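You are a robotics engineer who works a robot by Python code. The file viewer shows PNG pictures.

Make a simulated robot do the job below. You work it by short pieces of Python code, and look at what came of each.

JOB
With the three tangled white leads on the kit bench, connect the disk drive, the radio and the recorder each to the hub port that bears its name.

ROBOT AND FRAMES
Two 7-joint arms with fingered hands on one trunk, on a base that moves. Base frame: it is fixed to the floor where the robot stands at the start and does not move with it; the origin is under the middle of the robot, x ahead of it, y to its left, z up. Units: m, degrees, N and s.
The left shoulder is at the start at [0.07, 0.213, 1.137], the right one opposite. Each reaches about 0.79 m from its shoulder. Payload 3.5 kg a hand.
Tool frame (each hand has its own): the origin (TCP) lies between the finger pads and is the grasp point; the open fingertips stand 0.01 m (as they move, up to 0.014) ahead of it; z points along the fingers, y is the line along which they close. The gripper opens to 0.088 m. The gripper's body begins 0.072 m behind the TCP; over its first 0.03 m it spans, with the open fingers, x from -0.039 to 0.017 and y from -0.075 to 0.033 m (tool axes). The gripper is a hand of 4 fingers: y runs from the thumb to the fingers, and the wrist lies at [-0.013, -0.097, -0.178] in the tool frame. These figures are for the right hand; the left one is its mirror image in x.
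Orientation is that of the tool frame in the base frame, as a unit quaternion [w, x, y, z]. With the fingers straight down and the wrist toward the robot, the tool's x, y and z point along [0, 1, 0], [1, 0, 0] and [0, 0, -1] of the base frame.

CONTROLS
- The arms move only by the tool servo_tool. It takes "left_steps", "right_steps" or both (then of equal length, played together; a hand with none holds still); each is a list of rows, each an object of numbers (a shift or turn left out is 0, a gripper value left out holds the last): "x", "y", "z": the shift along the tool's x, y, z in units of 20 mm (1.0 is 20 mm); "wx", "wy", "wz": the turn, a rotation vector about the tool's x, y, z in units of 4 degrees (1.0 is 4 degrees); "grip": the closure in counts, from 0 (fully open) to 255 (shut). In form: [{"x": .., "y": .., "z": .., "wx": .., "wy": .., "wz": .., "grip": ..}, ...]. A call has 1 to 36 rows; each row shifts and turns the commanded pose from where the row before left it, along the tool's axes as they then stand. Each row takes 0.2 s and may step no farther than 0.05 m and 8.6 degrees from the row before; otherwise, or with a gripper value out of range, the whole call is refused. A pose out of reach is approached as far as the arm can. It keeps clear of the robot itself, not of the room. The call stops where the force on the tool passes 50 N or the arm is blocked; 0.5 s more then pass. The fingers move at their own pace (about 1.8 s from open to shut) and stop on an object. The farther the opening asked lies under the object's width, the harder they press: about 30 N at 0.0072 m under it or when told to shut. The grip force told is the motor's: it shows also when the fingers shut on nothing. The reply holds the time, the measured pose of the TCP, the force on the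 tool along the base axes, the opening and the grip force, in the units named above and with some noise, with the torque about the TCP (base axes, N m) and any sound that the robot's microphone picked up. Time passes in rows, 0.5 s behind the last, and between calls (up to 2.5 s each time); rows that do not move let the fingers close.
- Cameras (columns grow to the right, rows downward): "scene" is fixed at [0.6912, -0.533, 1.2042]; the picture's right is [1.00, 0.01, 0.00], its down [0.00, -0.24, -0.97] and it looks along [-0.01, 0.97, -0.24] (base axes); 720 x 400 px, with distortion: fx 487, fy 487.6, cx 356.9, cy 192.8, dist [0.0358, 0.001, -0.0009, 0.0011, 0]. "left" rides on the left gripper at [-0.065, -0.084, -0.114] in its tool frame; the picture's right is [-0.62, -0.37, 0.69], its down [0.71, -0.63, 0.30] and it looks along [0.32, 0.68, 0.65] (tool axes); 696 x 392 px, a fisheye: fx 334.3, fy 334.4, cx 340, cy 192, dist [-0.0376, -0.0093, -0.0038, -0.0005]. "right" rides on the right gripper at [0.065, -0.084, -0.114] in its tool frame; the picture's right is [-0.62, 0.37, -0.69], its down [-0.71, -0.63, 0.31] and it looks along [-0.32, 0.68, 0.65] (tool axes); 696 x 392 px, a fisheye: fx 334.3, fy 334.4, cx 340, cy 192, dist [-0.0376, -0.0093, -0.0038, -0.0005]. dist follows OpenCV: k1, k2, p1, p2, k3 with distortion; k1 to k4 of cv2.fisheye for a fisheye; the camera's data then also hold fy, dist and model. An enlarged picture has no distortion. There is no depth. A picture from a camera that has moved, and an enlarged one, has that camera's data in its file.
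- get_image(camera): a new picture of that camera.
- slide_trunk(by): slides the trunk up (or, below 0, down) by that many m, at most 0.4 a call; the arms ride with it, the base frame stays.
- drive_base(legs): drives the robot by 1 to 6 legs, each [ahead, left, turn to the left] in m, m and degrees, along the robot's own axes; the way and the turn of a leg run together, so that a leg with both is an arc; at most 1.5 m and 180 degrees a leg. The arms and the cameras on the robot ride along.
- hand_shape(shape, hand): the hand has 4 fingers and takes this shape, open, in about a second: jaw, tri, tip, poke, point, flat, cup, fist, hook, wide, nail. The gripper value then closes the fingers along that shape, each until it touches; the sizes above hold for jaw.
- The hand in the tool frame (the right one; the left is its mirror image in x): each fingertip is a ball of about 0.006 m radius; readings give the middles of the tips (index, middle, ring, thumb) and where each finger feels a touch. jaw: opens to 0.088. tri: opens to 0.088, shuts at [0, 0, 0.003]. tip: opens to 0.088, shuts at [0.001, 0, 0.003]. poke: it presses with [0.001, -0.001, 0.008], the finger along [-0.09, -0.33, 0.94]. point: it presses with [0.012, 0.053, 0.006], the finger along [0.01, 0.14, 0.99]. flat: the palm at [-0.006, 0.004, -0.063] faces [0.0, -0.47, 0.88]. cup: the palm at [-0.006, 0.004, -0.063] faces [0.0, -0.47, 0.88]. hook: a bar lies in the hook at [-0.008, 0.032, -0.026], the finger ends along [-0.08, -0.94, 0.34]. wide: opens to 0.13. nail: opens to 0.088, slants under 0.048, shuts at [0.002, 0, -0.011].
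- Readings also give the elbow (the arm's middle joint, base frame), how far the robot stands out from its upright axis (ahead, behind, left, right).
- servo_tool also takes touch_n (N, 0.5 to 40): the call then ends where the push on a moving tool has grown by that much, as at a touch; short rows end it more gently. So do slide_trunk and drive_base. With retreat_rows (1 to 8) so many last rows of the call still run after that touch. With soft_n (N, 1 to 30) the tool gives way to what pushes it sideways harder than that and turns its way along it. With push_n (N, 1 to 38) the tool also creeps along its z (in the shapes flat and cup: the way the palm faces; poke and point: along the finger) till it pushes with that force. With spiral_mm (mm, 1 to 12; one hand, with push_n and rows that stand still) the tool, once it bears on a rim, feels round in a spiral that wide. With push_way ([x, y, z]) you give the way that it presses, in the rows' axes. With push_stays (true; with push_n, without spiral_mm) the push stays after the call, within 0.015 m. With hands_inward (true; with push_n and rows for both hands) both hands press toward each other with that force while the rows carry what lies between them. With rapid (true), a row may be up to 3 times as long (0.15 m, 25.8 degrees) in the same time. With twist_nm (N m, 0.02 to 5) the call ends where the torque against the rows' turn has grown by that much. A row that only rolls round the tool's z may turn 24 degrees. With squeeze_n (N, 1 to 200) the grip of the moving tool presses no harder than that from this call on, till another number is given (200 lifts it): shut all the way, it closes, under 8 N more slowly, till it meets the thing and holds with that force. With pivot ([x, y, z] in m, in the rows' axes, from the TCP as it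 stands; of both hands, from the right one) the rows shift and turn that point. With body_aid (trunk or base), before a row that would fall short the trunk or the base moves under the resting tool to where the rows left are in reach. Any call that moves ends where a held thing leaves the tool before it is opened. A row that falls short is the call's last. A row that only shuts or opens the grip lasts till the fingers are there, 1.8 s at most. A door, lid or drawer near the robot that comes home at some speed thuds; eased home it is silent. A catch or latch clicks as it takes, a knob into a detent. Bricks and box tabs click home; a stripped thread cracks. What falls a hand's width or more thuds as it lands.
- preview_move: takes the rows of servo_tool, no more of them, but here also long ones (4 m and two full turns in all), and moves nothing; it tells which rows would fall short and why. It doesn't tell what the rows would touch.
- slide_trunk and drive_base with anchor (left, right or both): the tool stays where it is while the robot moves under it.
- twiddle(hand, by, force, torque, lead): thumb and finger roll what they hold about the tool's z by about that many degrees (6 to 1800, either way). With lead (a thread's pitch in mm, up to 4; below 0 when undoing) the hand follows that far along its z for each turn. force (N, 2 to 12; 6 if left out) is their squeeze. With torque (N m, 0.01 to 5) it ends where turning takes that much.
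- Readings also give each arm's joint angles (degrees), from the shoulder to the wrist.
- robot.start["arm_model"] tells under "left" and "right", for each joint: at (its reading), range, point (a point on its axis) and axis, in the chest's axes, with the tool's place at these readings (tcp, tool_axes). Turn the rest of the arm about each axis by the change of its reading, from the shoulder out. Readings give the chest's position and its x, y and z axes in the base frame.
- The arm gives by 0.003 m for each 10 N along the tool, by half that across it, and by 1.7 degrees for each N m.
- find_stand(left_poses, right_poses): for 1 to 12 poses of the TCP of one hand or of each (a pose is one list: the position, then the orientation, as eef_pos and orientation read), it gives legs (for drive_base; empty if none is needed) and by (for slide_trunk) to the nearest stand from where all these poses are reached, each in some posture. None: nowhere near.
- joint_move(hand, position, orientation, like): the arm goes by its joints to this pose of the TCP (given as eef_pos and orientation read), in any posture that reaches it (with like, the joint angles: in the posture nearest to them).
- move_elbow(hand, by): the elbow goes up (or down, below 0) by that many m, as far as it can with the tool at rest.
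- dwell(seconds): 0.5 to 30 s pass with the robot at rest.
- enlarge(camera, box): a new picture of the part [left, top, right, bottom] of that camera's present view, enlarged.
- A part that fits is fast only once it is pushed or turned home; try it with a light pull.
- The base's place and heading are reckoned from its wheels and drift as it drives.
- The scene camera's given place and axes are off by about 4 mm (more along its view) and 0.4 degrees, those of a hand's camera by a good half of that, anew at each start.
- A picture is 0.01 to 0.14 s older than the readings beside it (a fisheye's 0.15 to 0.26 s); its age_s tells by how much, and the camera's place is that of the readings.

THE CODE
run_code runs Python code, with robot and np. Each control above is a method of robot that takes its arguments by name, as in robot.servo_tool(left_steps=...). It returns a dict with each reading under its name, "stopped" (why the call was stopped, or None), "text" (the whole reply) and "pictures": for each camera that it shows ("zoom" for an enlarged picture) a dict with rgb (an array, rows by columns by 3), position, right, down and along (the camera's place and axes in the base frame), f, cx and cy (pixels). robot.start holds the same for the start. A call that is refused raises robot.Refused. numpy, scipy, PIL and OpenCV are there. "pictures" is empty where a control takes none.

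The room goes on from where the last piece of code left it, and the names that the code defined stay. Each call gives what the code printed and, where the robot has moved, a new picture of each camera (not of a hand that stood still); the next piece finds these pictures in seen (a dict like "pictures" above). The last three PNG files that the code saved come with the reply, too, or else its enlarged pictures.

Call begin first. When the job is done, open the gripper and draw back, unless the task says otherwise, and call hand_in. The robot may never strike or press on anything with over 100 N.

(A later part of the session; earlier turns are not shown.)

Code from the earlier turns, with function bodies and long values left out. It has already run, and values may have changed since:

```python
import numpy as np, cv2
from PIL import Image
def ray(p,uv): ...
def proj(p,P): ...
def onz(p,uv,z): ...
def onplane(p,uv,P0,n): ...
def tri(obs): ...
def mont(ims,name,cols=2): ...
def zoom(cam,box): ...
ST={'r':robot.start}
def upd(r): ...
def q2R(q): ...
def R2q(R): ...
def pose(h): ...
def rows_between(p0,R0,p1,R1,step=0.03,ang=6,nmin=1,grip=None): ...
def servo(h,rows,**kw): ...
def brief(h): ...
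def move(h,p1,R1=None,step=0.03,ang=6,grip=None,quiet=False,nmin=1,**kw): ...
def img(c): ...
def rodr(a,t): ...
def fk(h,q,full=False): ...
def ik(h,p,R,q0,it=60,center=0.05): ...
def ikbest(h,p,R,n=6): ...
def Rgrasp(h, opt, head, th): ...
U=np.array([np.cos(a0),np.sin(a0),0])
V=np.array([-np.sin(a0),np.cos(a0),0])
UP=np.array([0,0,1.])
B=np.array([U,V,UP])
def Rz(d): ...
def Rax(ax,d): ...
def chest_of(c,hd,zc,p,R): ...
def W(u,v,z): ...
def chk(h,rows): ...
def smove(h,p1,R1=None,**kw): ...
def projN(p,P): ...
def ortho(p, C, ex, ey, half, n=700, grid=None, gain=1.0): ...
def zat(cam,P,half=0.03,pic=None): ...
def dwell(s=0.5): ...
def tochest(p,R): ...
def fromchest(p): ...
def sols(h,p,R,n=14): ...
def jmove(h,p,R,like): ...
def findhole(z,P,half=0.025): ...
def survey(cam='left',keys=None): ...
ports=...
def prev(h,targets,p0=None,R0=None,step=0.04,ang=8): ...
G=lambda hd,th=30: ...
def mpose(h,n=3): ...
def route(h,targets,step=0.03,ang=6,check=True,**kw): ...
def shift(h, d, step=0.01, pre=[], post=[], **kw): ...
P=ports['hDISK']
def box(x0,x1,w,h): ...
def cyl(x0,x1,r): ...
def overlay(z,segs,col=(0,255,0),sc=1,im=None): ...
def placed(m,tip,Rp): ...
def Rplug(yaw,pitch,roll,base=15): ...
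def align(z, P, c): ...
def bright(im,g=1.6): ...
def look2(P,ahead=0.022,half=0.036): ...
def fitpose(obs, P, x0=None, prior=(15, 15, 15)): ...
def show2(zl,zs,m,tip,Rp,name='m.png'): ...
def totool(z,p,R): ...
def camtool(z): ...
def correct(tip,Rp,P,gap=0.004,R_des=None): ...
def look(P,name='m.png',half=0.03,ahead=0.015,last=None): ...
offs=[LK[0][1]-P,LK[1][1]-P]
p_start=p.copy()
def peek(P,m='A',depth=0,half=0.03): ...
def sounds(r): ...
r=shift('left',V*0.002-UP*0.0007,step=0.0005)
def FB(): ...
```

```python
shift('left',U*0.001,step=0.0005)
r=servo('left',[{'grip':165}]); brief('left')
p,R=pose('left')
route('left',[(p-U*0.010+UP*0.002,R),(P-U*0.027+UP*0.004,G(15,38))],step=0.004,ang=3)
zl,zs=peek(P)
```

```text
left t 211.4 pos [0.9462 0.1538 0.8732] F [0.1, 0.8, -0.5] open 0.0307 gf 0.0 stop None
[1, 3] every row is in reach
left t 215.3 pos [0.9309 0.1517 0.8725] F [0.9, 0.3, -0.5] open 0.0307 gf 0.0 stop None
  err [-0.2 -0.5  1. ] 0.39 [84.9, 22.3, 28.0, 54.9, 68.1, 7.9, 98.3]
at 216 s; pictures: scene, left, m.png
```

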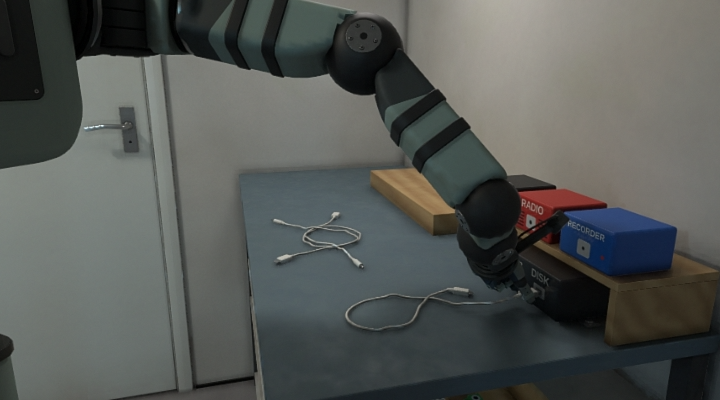

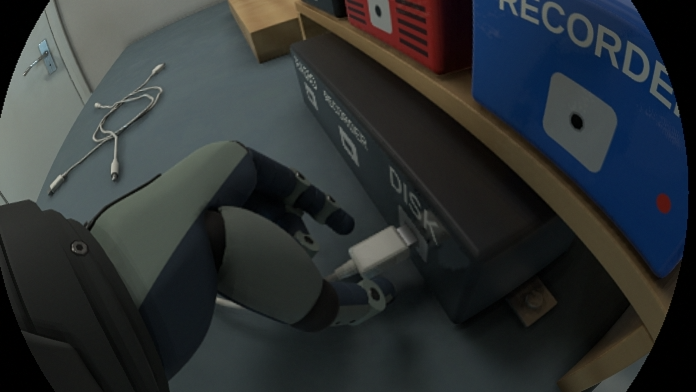

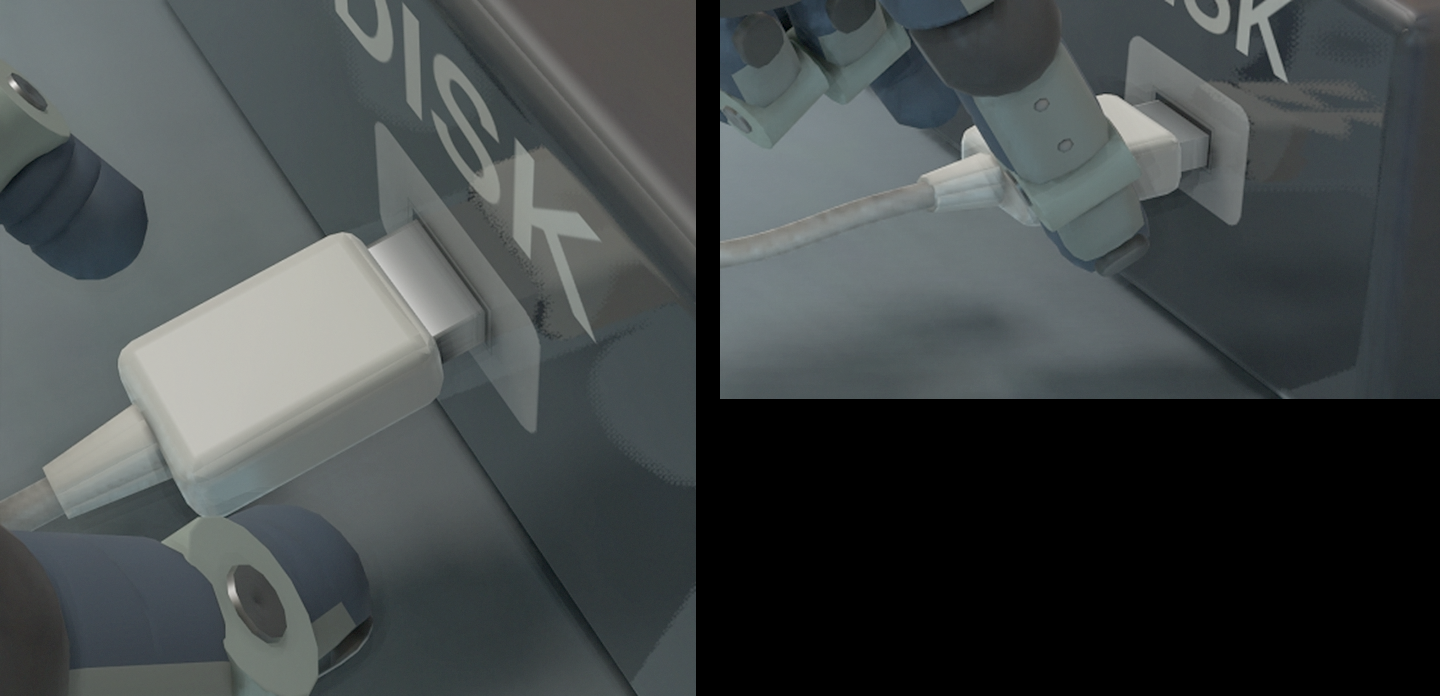

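```python
obs=[(zl,(369,249),(-9,5.9,2.25),1),(zl,(435,337),(-9,-5.9,2.25),1),(zl,(57,492),(-45,0,0),1),(zs,(208,194),(-45,0,0),1),(zl,(131,354),(-31.8,6.8,4.25),0.7),(zl,(188,462),(-31.8,-6.8,4.25),0.7),(zl,(341,240),(-10.2,6.8,4.25),0.7),(zs,(460,146),(-9,-5.9,2.25),0.7)]
x,tip,Rp=fitpose(obs,P)
show2(zl,zs,'A',tip,Rp)
p,R=pose('left'); print('tips',[np.round(B@(p+R@np.array(t)-P)*1000,1) for t in ST['r']['left_fingertips']])
print('grasp pt',np.round(B@(tip+Rp@[-0.026,0,0]-P)*1000,1))
```

```text
tip-port (u,v,z mm), yaw,pitch,roll: [ 4.2 -1.3  0.6  0.1  6.6 -2. ] sd [0.2 0.4 0.6 0.6 0.9 1.8] res mm [-0.4  0.2 -0.6  0.4 -0.2  0.1 -0.1  0.1  0.7 -0.5  0.9 -0.2  0.3 -0.1  0.  -0.5]
tips [array([-25.3,  20.7,   2. ]), array([-58.3,  -4.2,  32.6]), array([-72.7,  -6.6,  28.9]), array([-26.5, -21.7,   3.7])]
grasp pt [-21.7  -1.3  -2.5]
at 216 s; pictures: m.png
```

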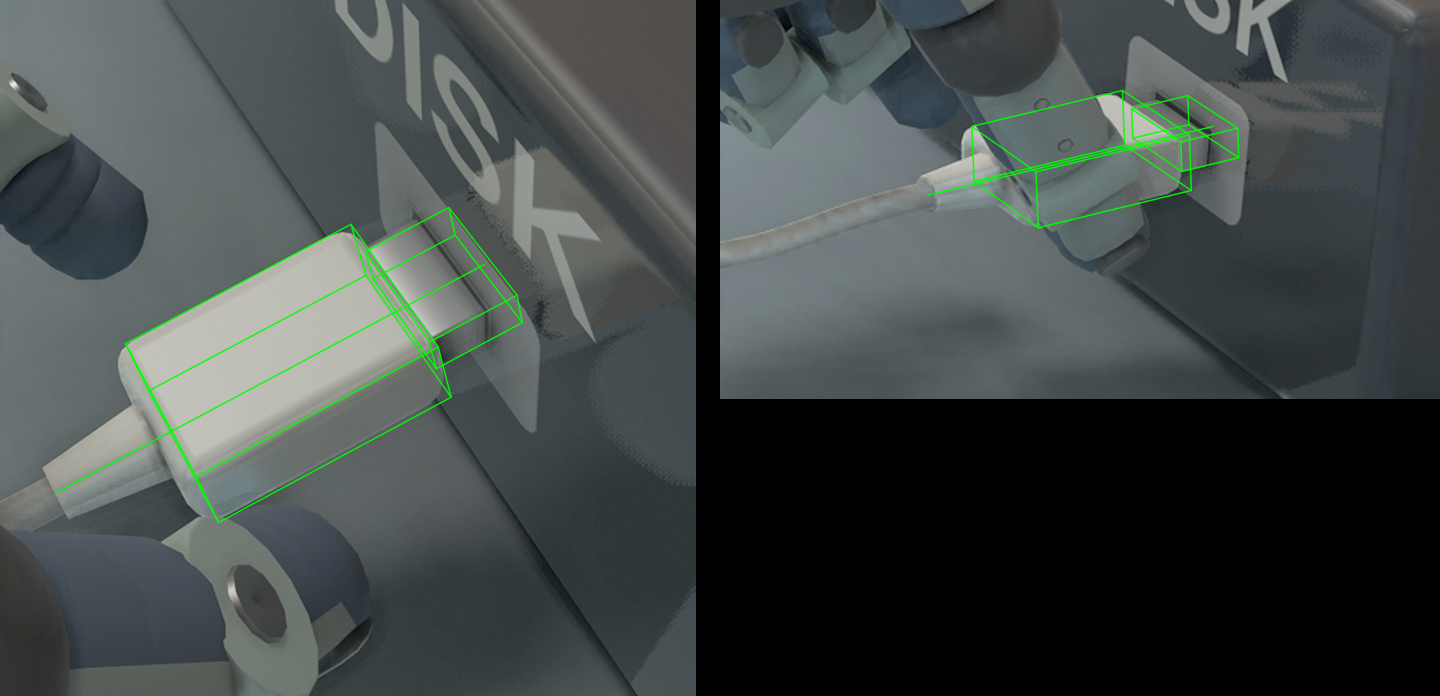

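```python
shift('left',B.T@np.array([0.003,-0.0007,-0.005]),step=0.002); dwell()
r=servo('left',[{'grip':255}],squeeze_n=25); dwell(); brief('left'); print(FB(),ST['r']['left_fingertips'],ST['r'].get('left_touch'))
zl,zs=peek(P)
```

```text
left t 221.9 pos [0.9344 0.1518 0.866 ] F [0.0, 0.5, 0.0] open 0.0084 gf 25.0 stop None
[0.1294 0.483  0.    ] [[-0.0008, 0.0101, 0.0032], [0.0066, -0.0031, -0.0482], [0.02, -0.004, -0.054], [0.0, -0.0128, 0.0014]] [[-0.0005, 0.0072, 0.0031], None, None, [0.0004, -0.0087, 0.0018]]
at 223 s; pictures: scene, left, m.png
```

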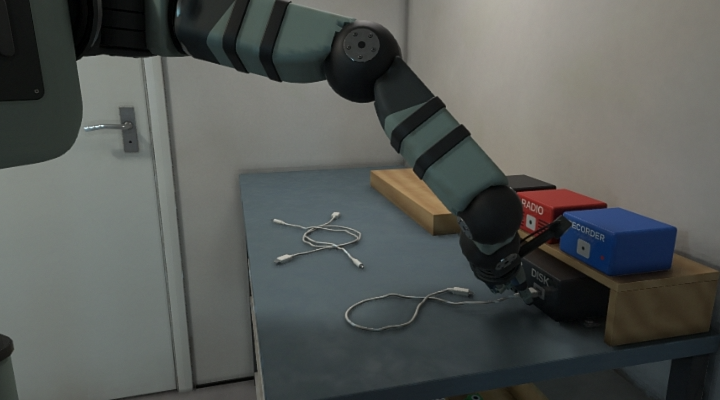

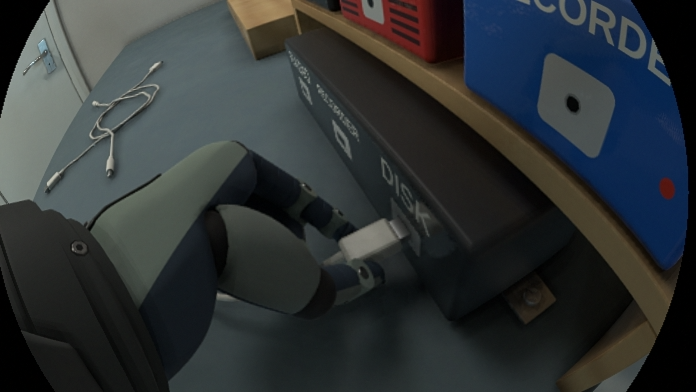

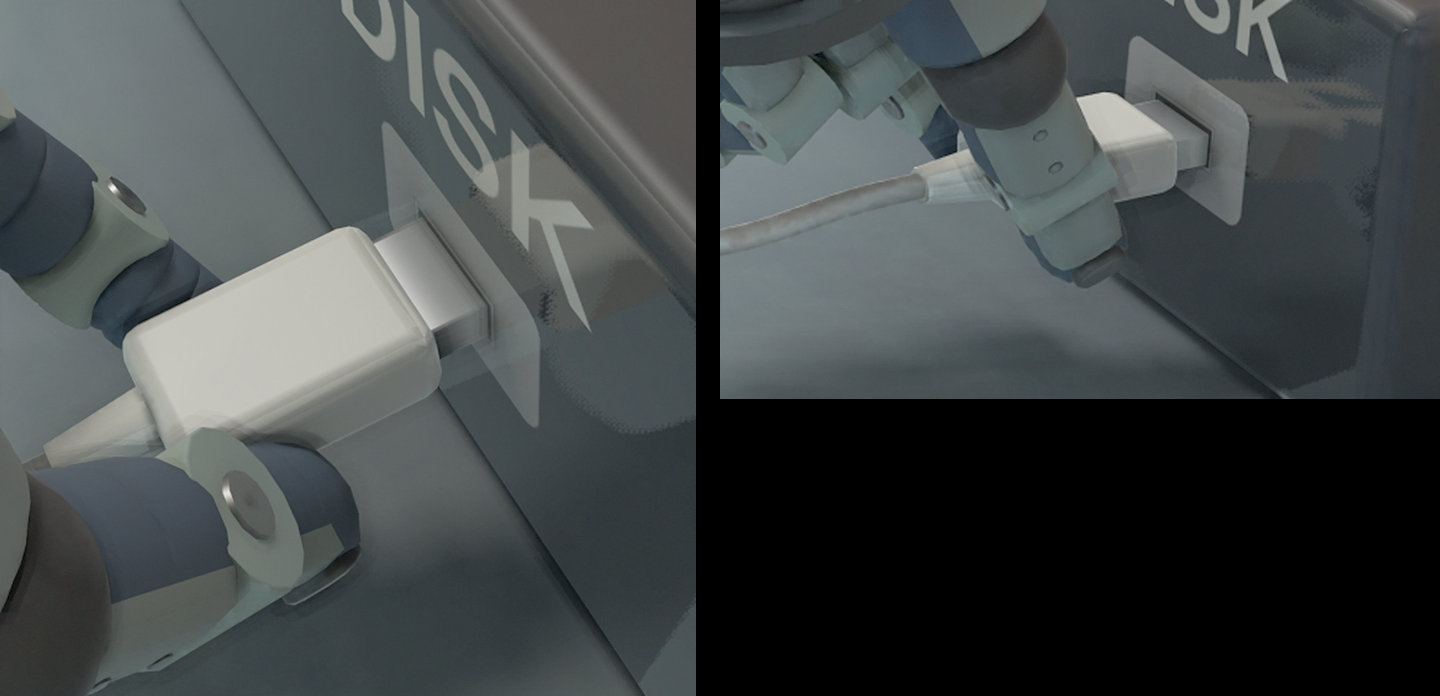

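```python
obs=[(zl,(375,241),(-9,5.9,2.25),1),(zl,(434,331),(-9,-5.9,2.25),1),(zs,(202,185),(-45,0,0),1),(zl,(136,336),(-31.8,6.8,4.25),0.7),(zl,(349,233),(-10.2,6.8,4.25),0.7),(zs,(457,144),(-9,-5.9,2.25),0.7)]
x,tip,Rp=fitpose(obs,P)
d=-(Rp@[-0.023,0,0]-Rplug(0,0,0)@[-0.023,0,0]); print('shift',B@d*1000)
shift('left',d*0.9,step=0.0007); p_start=pose('left')[0]
r=shift('left',U*0.016,step=0.0007,touch_n=16); brief('left'); print(B@(pose('left')[0]-p_start)*1000,FB(), sounds(r)); print(r['left_joint angles'])
zl,zs=peek(P)
```

```text
tip-port (u,v,z mm), yaw,pitch,roll: [ 4.8  0.5 -0.3 -0.3  4.9  1.1] sd [0.2 0.5 0.7 0.8 1.  2.5] res mm [-0.5  0.2 -0.2  0.3  0.1  0.   0.7 -0.3  0.2 -0.2 -0.  -0.2]
shift [-0.0855 -0.1152  1.9776]
left t 230.7 pos [0.9429 0.1533 0.8684] F [-11.8, -3.8, -0.7] open 0.0084 gf 25.1 stop None
[ 9.8474 -1.4998  1.1   ] [-12.3814  -0.6165  -0.7   ] ['heard: snap']
[81.9, 20.6, 26.9, 46.8, 66.1, 4.5, 94.3]
at 232 s; pictures: scene, left, m.png
```

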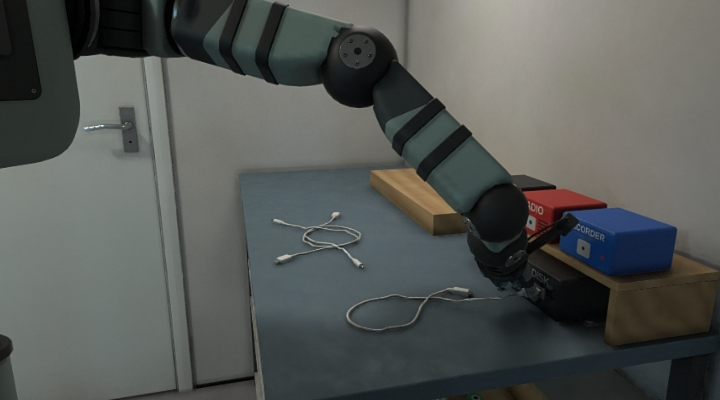

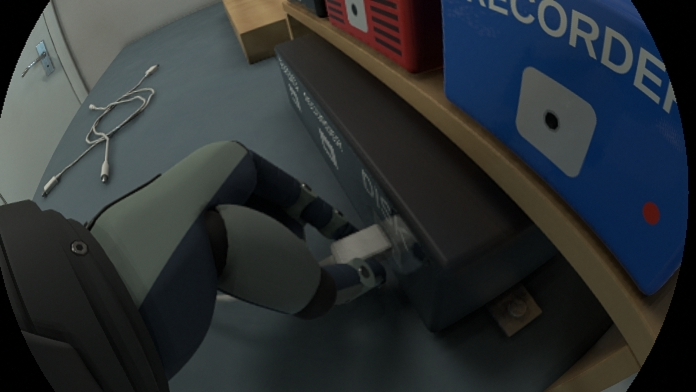

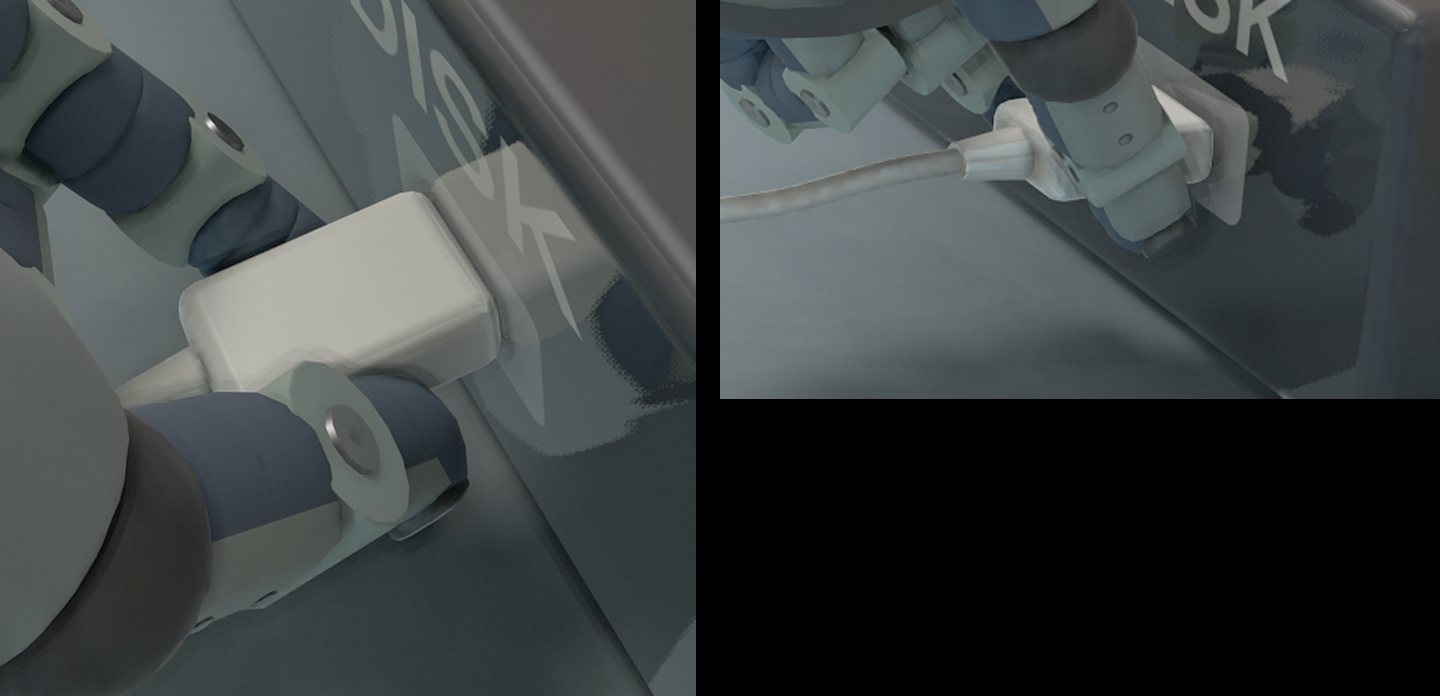

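```python
def unload(maxn=12,pull=2.5):
    for i in range(maxn):
        f=FB()[0]
        if f>pull: break
        r=shift('left',-U*(0.002 if f<-4 else 0.001),step=0.001,post=[{},{},{}]); print(np.round(B@(pose('left')[0]-p_start)*1000,1),np.round(FB(),1),sounds(r))
unload()
zl,zs=peek(P); k1=[bright(zl['rgb']),bright(zs['rgb'])]
shift('left',U*0.0012,step=0.001)
servo('left',[{'grip':160}])
p,R=pose('left')
route('left',[(p-U*0.012+UP*0.02,R),(p-U*0.035+UP*0.045,R)],step=0.006)
zl,zs=peek(P); mont(k1+[bright(zl['rgb']),bright(zs['rgb'])],'m.png')
```

```text
[ 8.4 -0.6  0.7] [-7.1 -0.7 -1.6] []
[ 8.1 -0.5  0.5] [-3.4 -1.2  0.4] []
[ 8.2 -0.4  0.5] [-3.6 -0.7 -0.6] []
[ 8.  -0.5  0.5] [-2.2  0.2  0.5] []
[ 7.2 -1.3  0.3] [-0.3 -1.1 -0.1] []
[ 6.9 -0.9  0.4] [ 1.9 -2.4 -0.6] []
[8.2 0.9 1.1] [ 2.6 -1.4 -0.2] []
[1, 2] every row is in reach
left t 250.2 pos [0.9078 0.1439 0.9137] F [-0.6, 0.3, 0.4] open 0.0341 gf 0.0 stop None
  err [ 1.5 -2.1 -0. ] 0.0 [94.6, 26.2, 29.5, 71.7, 74.5, 12.2, 104.9]
at 251 s; pictures: scene, left, m.png
```

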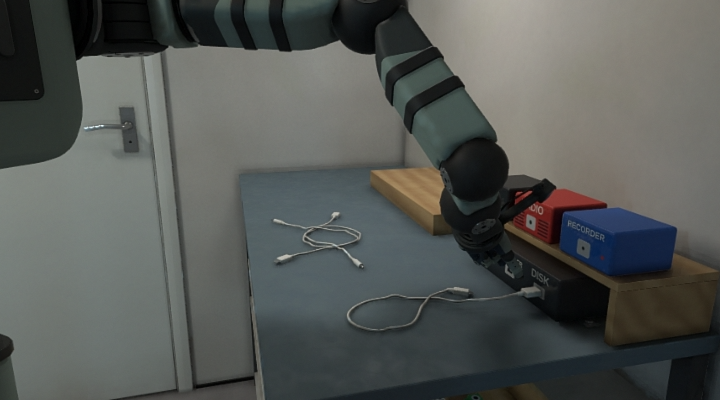

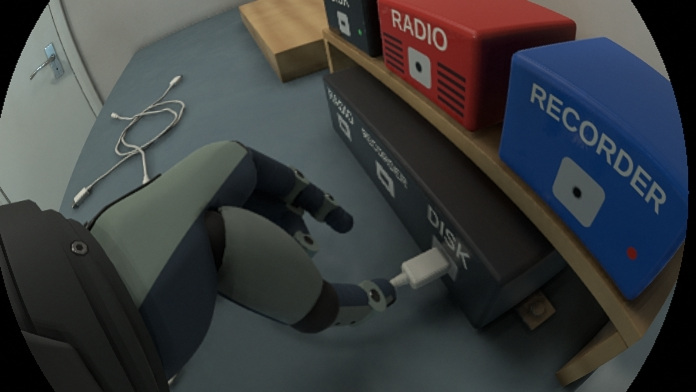

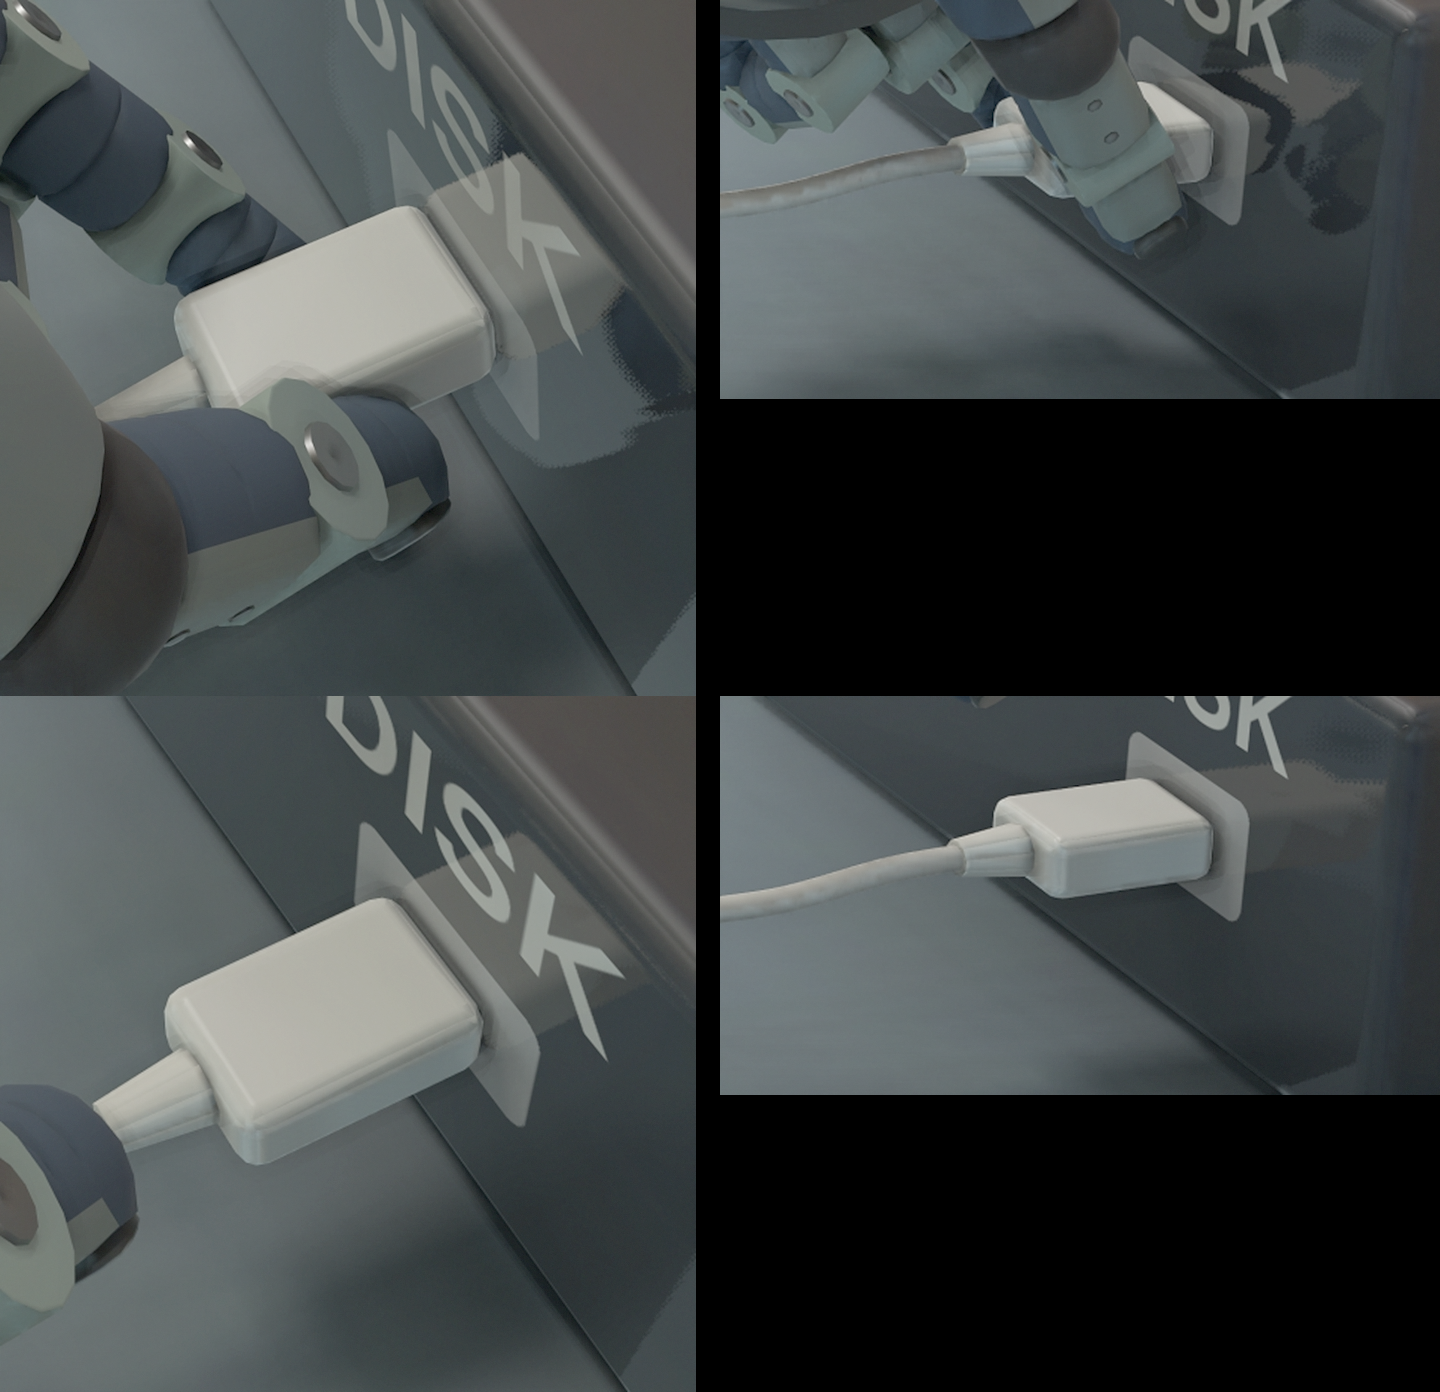

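```python
ZT=0.839
route('left',[(W(0.78,-0.04,0.97),G(15,35))])
L=img('left'); Sx=img('scene')
def scn(p): return align(p,ports['hDISK'],ports['hDISK']+offs[1])
mont([bright(ortho(L,W(0.78,0.0,ZT+0.003),-V,U,0.22,grid=0.05),1.3),bright(ortho(scn(Sx),W(0.78,0.0,ZT+0.003),-V,U,0.22,grid=0.05),1.3)],'m.png')
```

```text
[4] every row is in reach
left t 256.1 pos [0.7639 0.1663 0.9701] F [-0.2, -0.3, 0.2] open 0.0341 gf 0.1 stop None
  err [0.1 3.1 0.1] 0.31 [116.8, 22.0, 12.5, 122.2, 70.4, 10.2, 137.8]
at 257 s; pictures: scene, left, m.png
```

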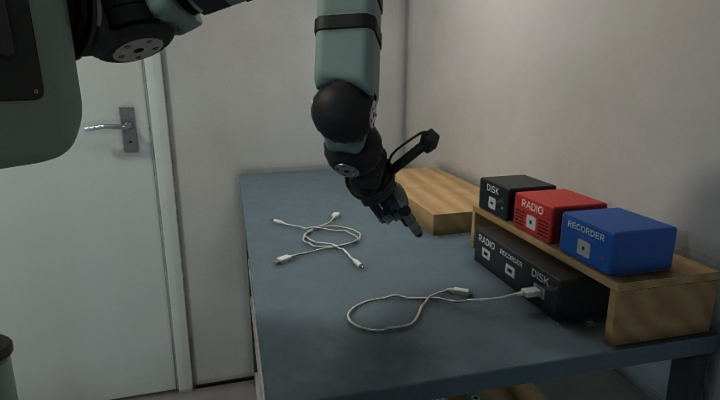

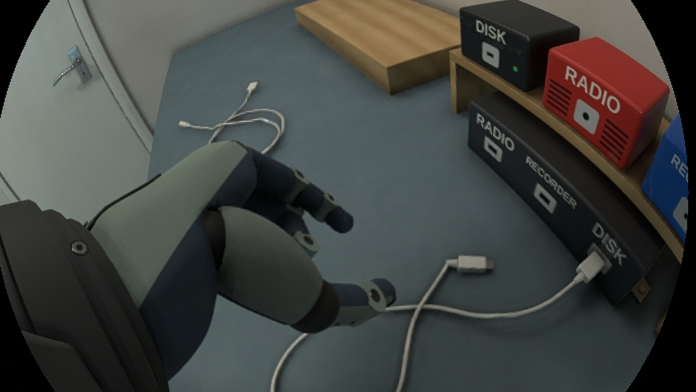

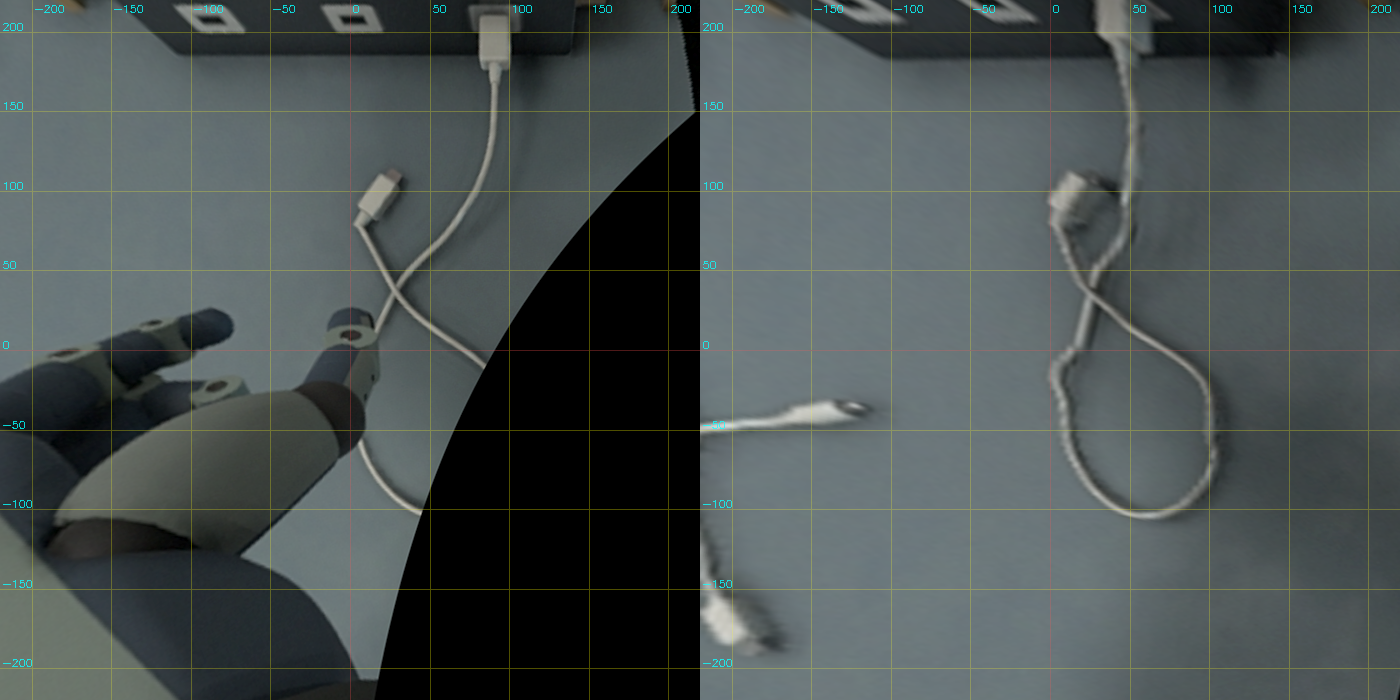

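```python
def hv(hd): a=np.radians(hd); return np.array([np.cos(a),np.sin(a),0]),np.array([-np.sin(a),np.cos(a),0])
def topview(C,hd,half=0.03,cam='left'):
    z=zat(cam,C,half*1.25); e1,e2=hv(hd); return bright(ortho(z,C,e1,e2,half,grid=0.005),1.4)
Cc=W(0.876,-0.021,ZT+0.007); hdC=-17
servo('left',[{'grip':150}])
route('left',[(Cc-hv(hdC)[0]*0.03+UP*0.05,G(hdC,35))])
Image.fromarray(topview(Cc,hdC)).save('o.png')
```

```text
[4] every row is in reach
left t 262.3 pos [0.8229 0.2164 0.8967] F [0.5, -0.1, 0.2] open 0.0365 gf 0.0 stop None
  err [0.  1.2 0.7] 0.27 [109.5, 34.1, -6.5, 111.8, 35.9, 46.9, 92.3]
at 263 s; pictures: scene, left, o.png
```

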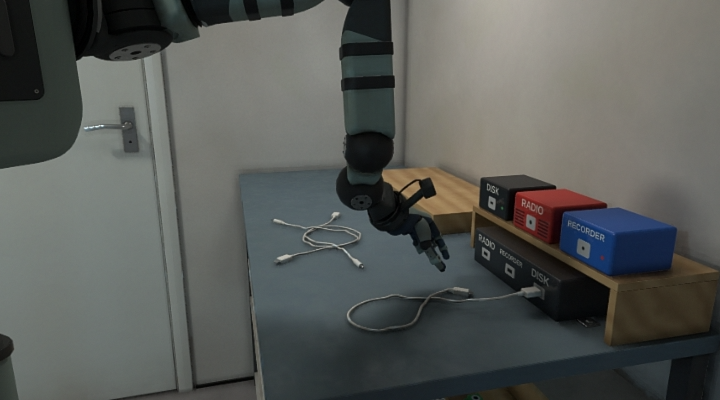

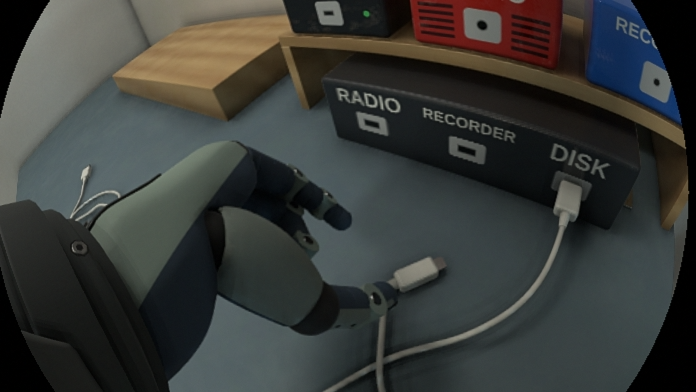

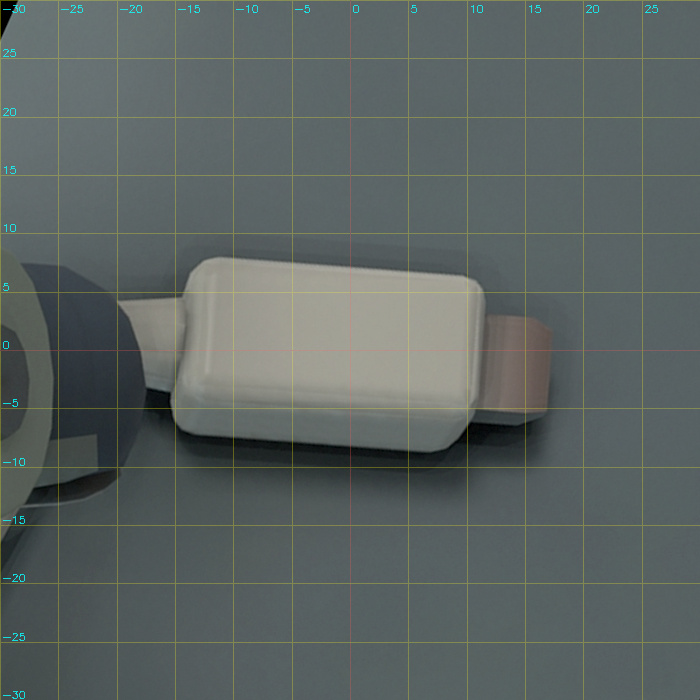

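```python
e1,e2=hv(hdC); gC=Cc+e1*(-0.0025)+e2*0.0008; hdC=-21.3
RC=G(hdC,10)
route('left',[(np.array([gC[0],gC[1],0.885]),RC)])
r=upd(robot.hand_shape(shape='nail',hand='left'))
r=servo('left',[{'grip':180}]); dwell(); brief('left'); print(ST['r']['left_fingertips'])
def tipsmid():
    t=np.array(ST['r']['left_fingertips']); return (t[0]+t[3])/2
GN=np.array([-0.0015,0,-0.0115]); print(tipsmid())
route('left',[(np.array([gC[0],gC[1],ZT+0.022])-RC@GN,RC)])
mont([bright(zat('left',gC+UP*0.005,0.04)['rgb']),bright(zat('scene',gC+UP*0.015,0.04)['rgb'])],'m.png')
```

```text
[4] every row is in reach
left t 267.7 pos [0.8481 0.2056 0.8848] F [0.0, 0.5, -0.6] open 0.0365 gf 0.1 stop None
  err [-1.3 -2.3 -0.2] 0.26 [110.8, 27.6, -6.6, 97.2, 33.6, 12.2, 69.9]
left t 272.0 pos [0.8481 0.2056 0.8847] F [-0.1, -0.4, -0.4] open 0.026 gf 0.0 stop None
[[-0.0012, 0.0189, -0.0101], [0.0072, -0.0027, -0.0401], [0.0207, -0.0065, -0.0452], [-0.0008, -0.0202, -0.0117]]
[-0.001  -0.0006 -0.0109]
[1] every row is in reach
left t 274.2 pos [0.8499 0.2071 0.8485] F [-0.4, 0.0, -0.6] open 0.026 gf 0.0 stop None
  err [-0.  -0.6 -0.9] 0.31 [103.3, 27.7, -4.6, 91.4, 31.9, 12.9, 70.3]
at 275 s; pictures: scene, left, m.png
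```

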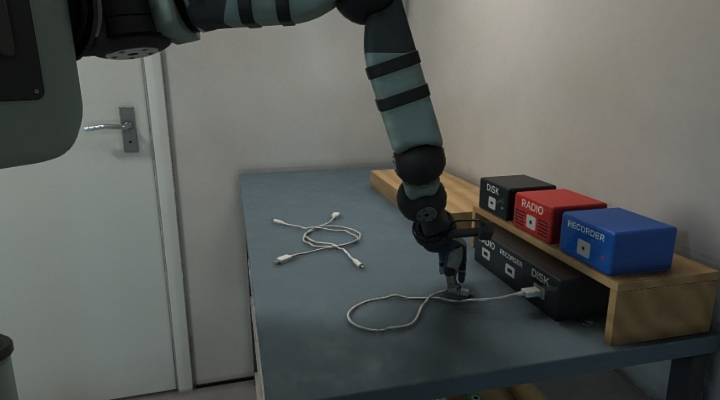

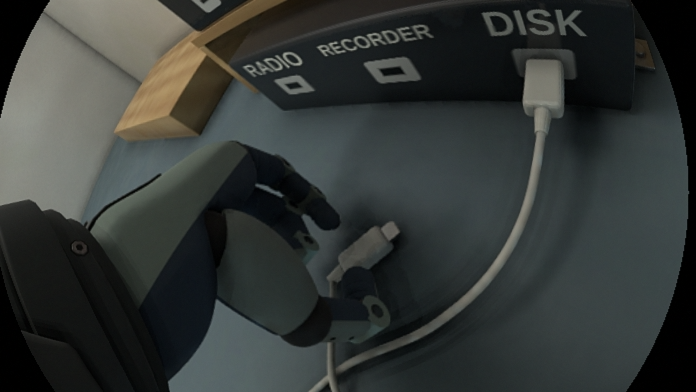

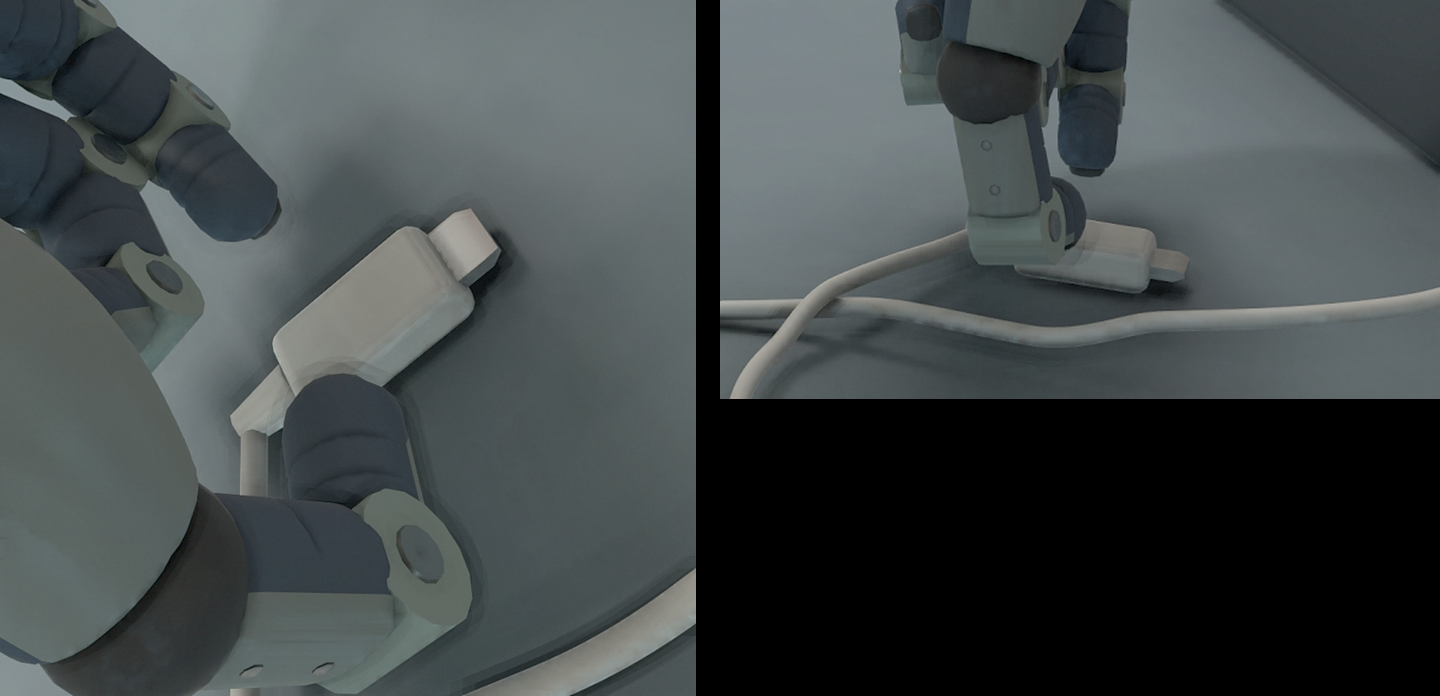

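```python
r=shift('left',[0,0,-0.022],step=0.001,touch_n=3); brief('left')
r=servo('left',[{'grip':255}],squeeze_n=5,push_n=3); brief('left'); print(r['left_fingertips'],r.get('left_touch'))
k1=[bright(zat('left',gC+UP*0.0,0.03)['rgb']),bright(zat('scene',gC+UP*0.012,0.035)['rgb'])]
r=shift('left',[0,0,0.024],step=0.008); dwell(); brief('left'); print(ST['r']['left_fingertips'],ST['r'].get('left_touch'))
mont(k1+[bright(zat('left',gC+UP*0.022,0.03)['rgb']),bright(zat('scene',gC+UP*0.033,0.035)['rgb'])],'m.png')
```

```text
left t 281.5 pos [0.8501 0.2079 0.8356] F [0.7, -1.0, 0.8] open 0.0268 gf 0.0 stop stopped in row 18 (left hand): the force on the tool changed by as much as was asked; the commanded pose now lies on the row's line, as far along as the tool got
left t 282.7 pos [0.8504 0.2084 0.8354] F [0.4, -0.1, 2.7] open 0.0114 gf 4.6 stop None
[[-0.0026, 0.0087, -0.0099], [0.0072, -0.0027, -0.0401], [0.0207, -0.0065, -0.0452], [-0.0017, -0.0139, -0.0123]] [[-0.0021, 0.0077, -0.0082], None, None, [0.0006, -0.0085, -0.0087]]
left t 285.8 pos [0.8489 0.2081 0.8572] F [-0.5, 0.6, -0.2] open 0.0085 gf 2.8 stop None
[[-0.0026, 0.0087, -0.0099], [0.006, -0.0035, -0.0443], [0.0207, -0.0057, -0.052], [-0.0021, -0.0134, -0.0115]] [[-0.0018, 0.0048, -0.0101], None, None, [-0.002, -0.008, -0.0109]]
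at 287 s; pictures: scene, left, m.png
```

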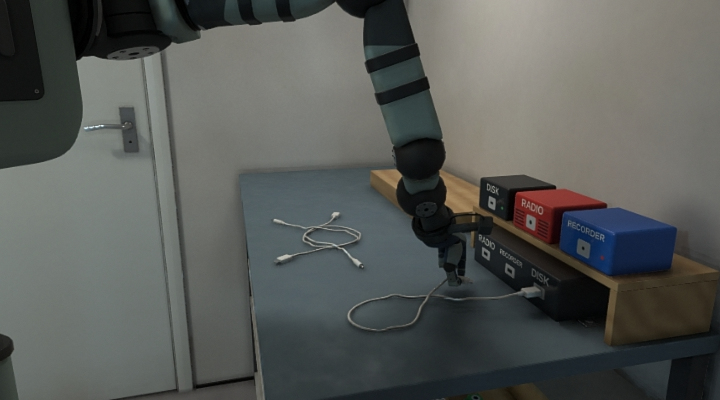

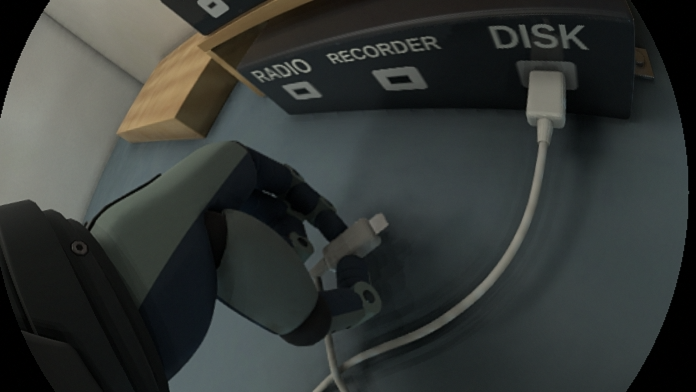

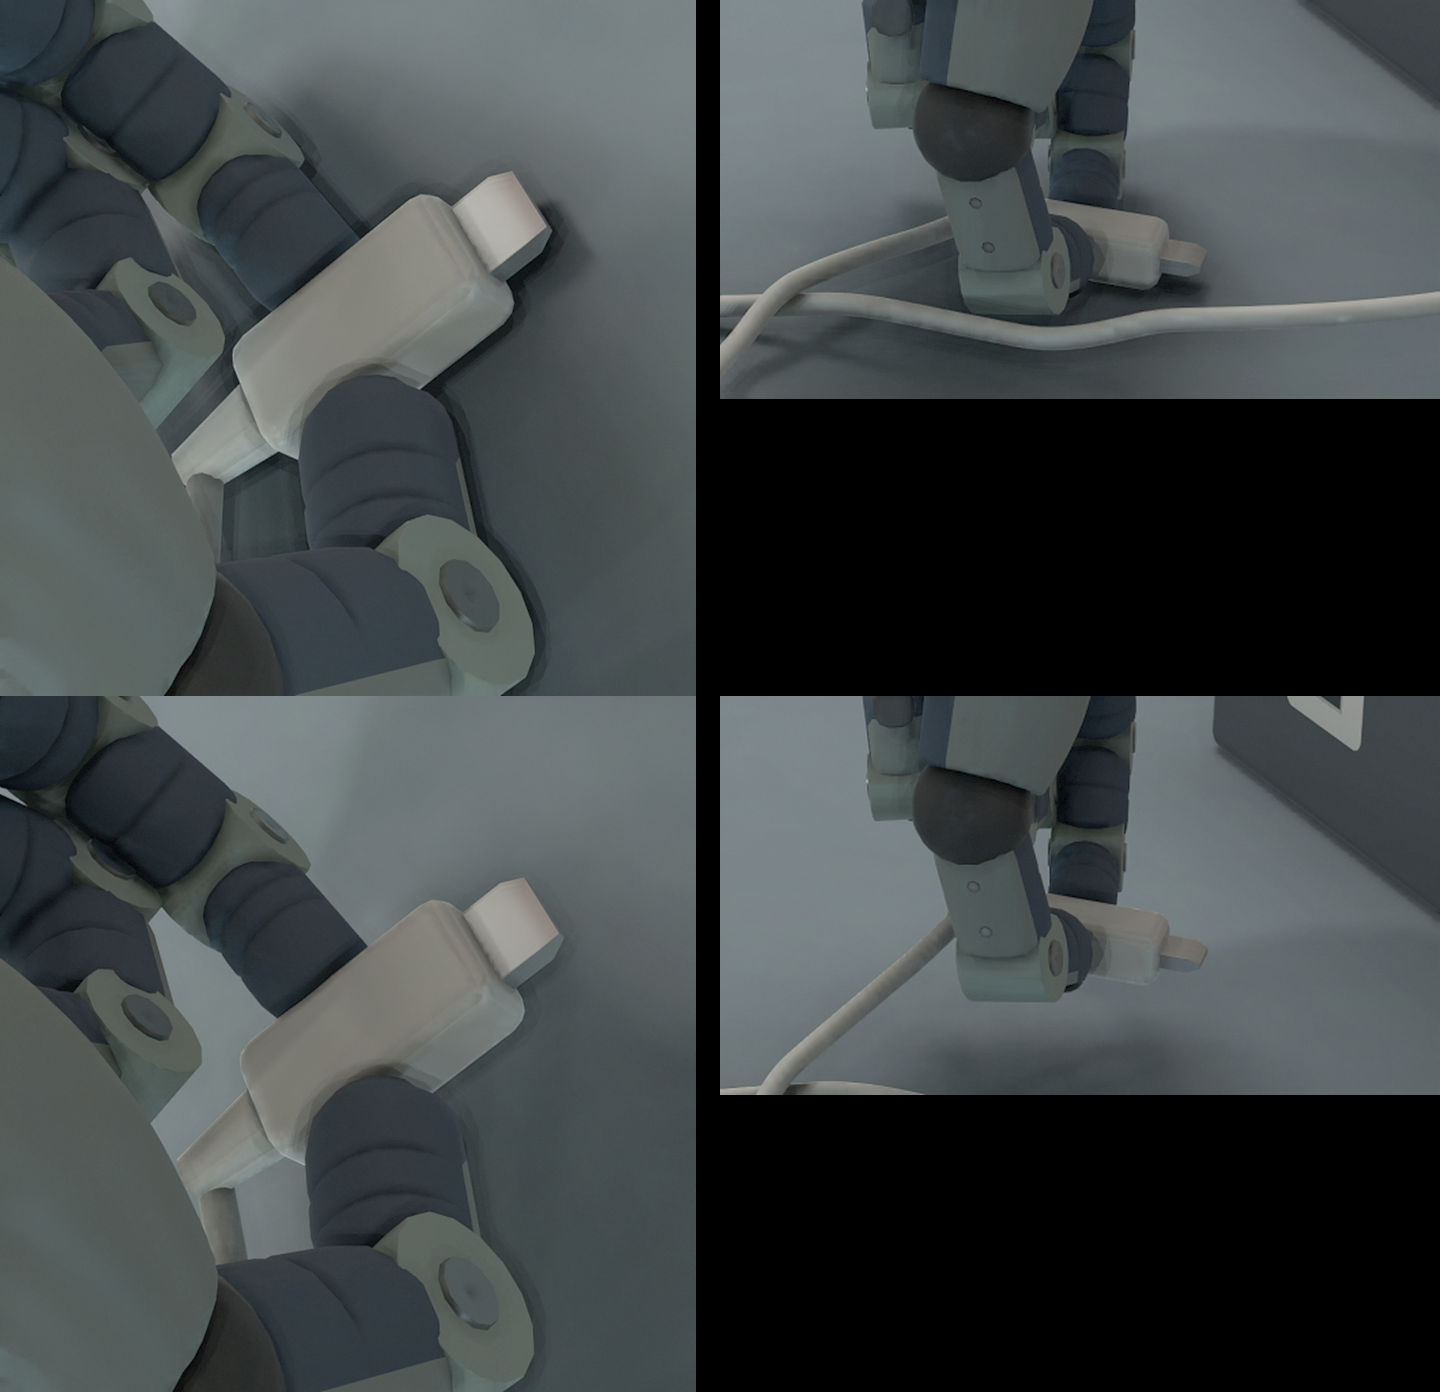

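```python
servo('left',[{'grip':255}],squeeze_n=10)
route('left',[(W(0.865,0.06,0.862),G(5,12)),(W(0.87,0.17,0.858),G(25,12))],step=0.012,ang=4)
print(ST['r']['left_fingertips'],ST['r'].get('left_touch'))
g=W(0.87,0.17,0.865)
mont([bright(zat('left',g,0.04)['rgb']),bright(zat('scene',g,0.05)['rgb'])],'m.png')
```

```text
[4, 7] every row is in reach
left t 294.6 pos [0.7964 0.3899 0.8587] F [0.1, 0.1, -0.5] open 0.0089 gf 4.2 stop None
  err [0.  0.5 0.7] 0.41 [100.8, 46.5, -6.3, 74.0, 39.9, -10.8, 86.2]
[[-0.0026, 0.0087, -0.0099], [0.0065, -0.0031, -0.047], [0.0207, -0.0045, -0.0533], [-0.0014, -0.013, -0.012]] [[-0.0017, 0.0052, -0.009], None, None, [-0.0024, -0.0081, -0.0111]]
at 295 s; pictures: scene, left, m.png
```

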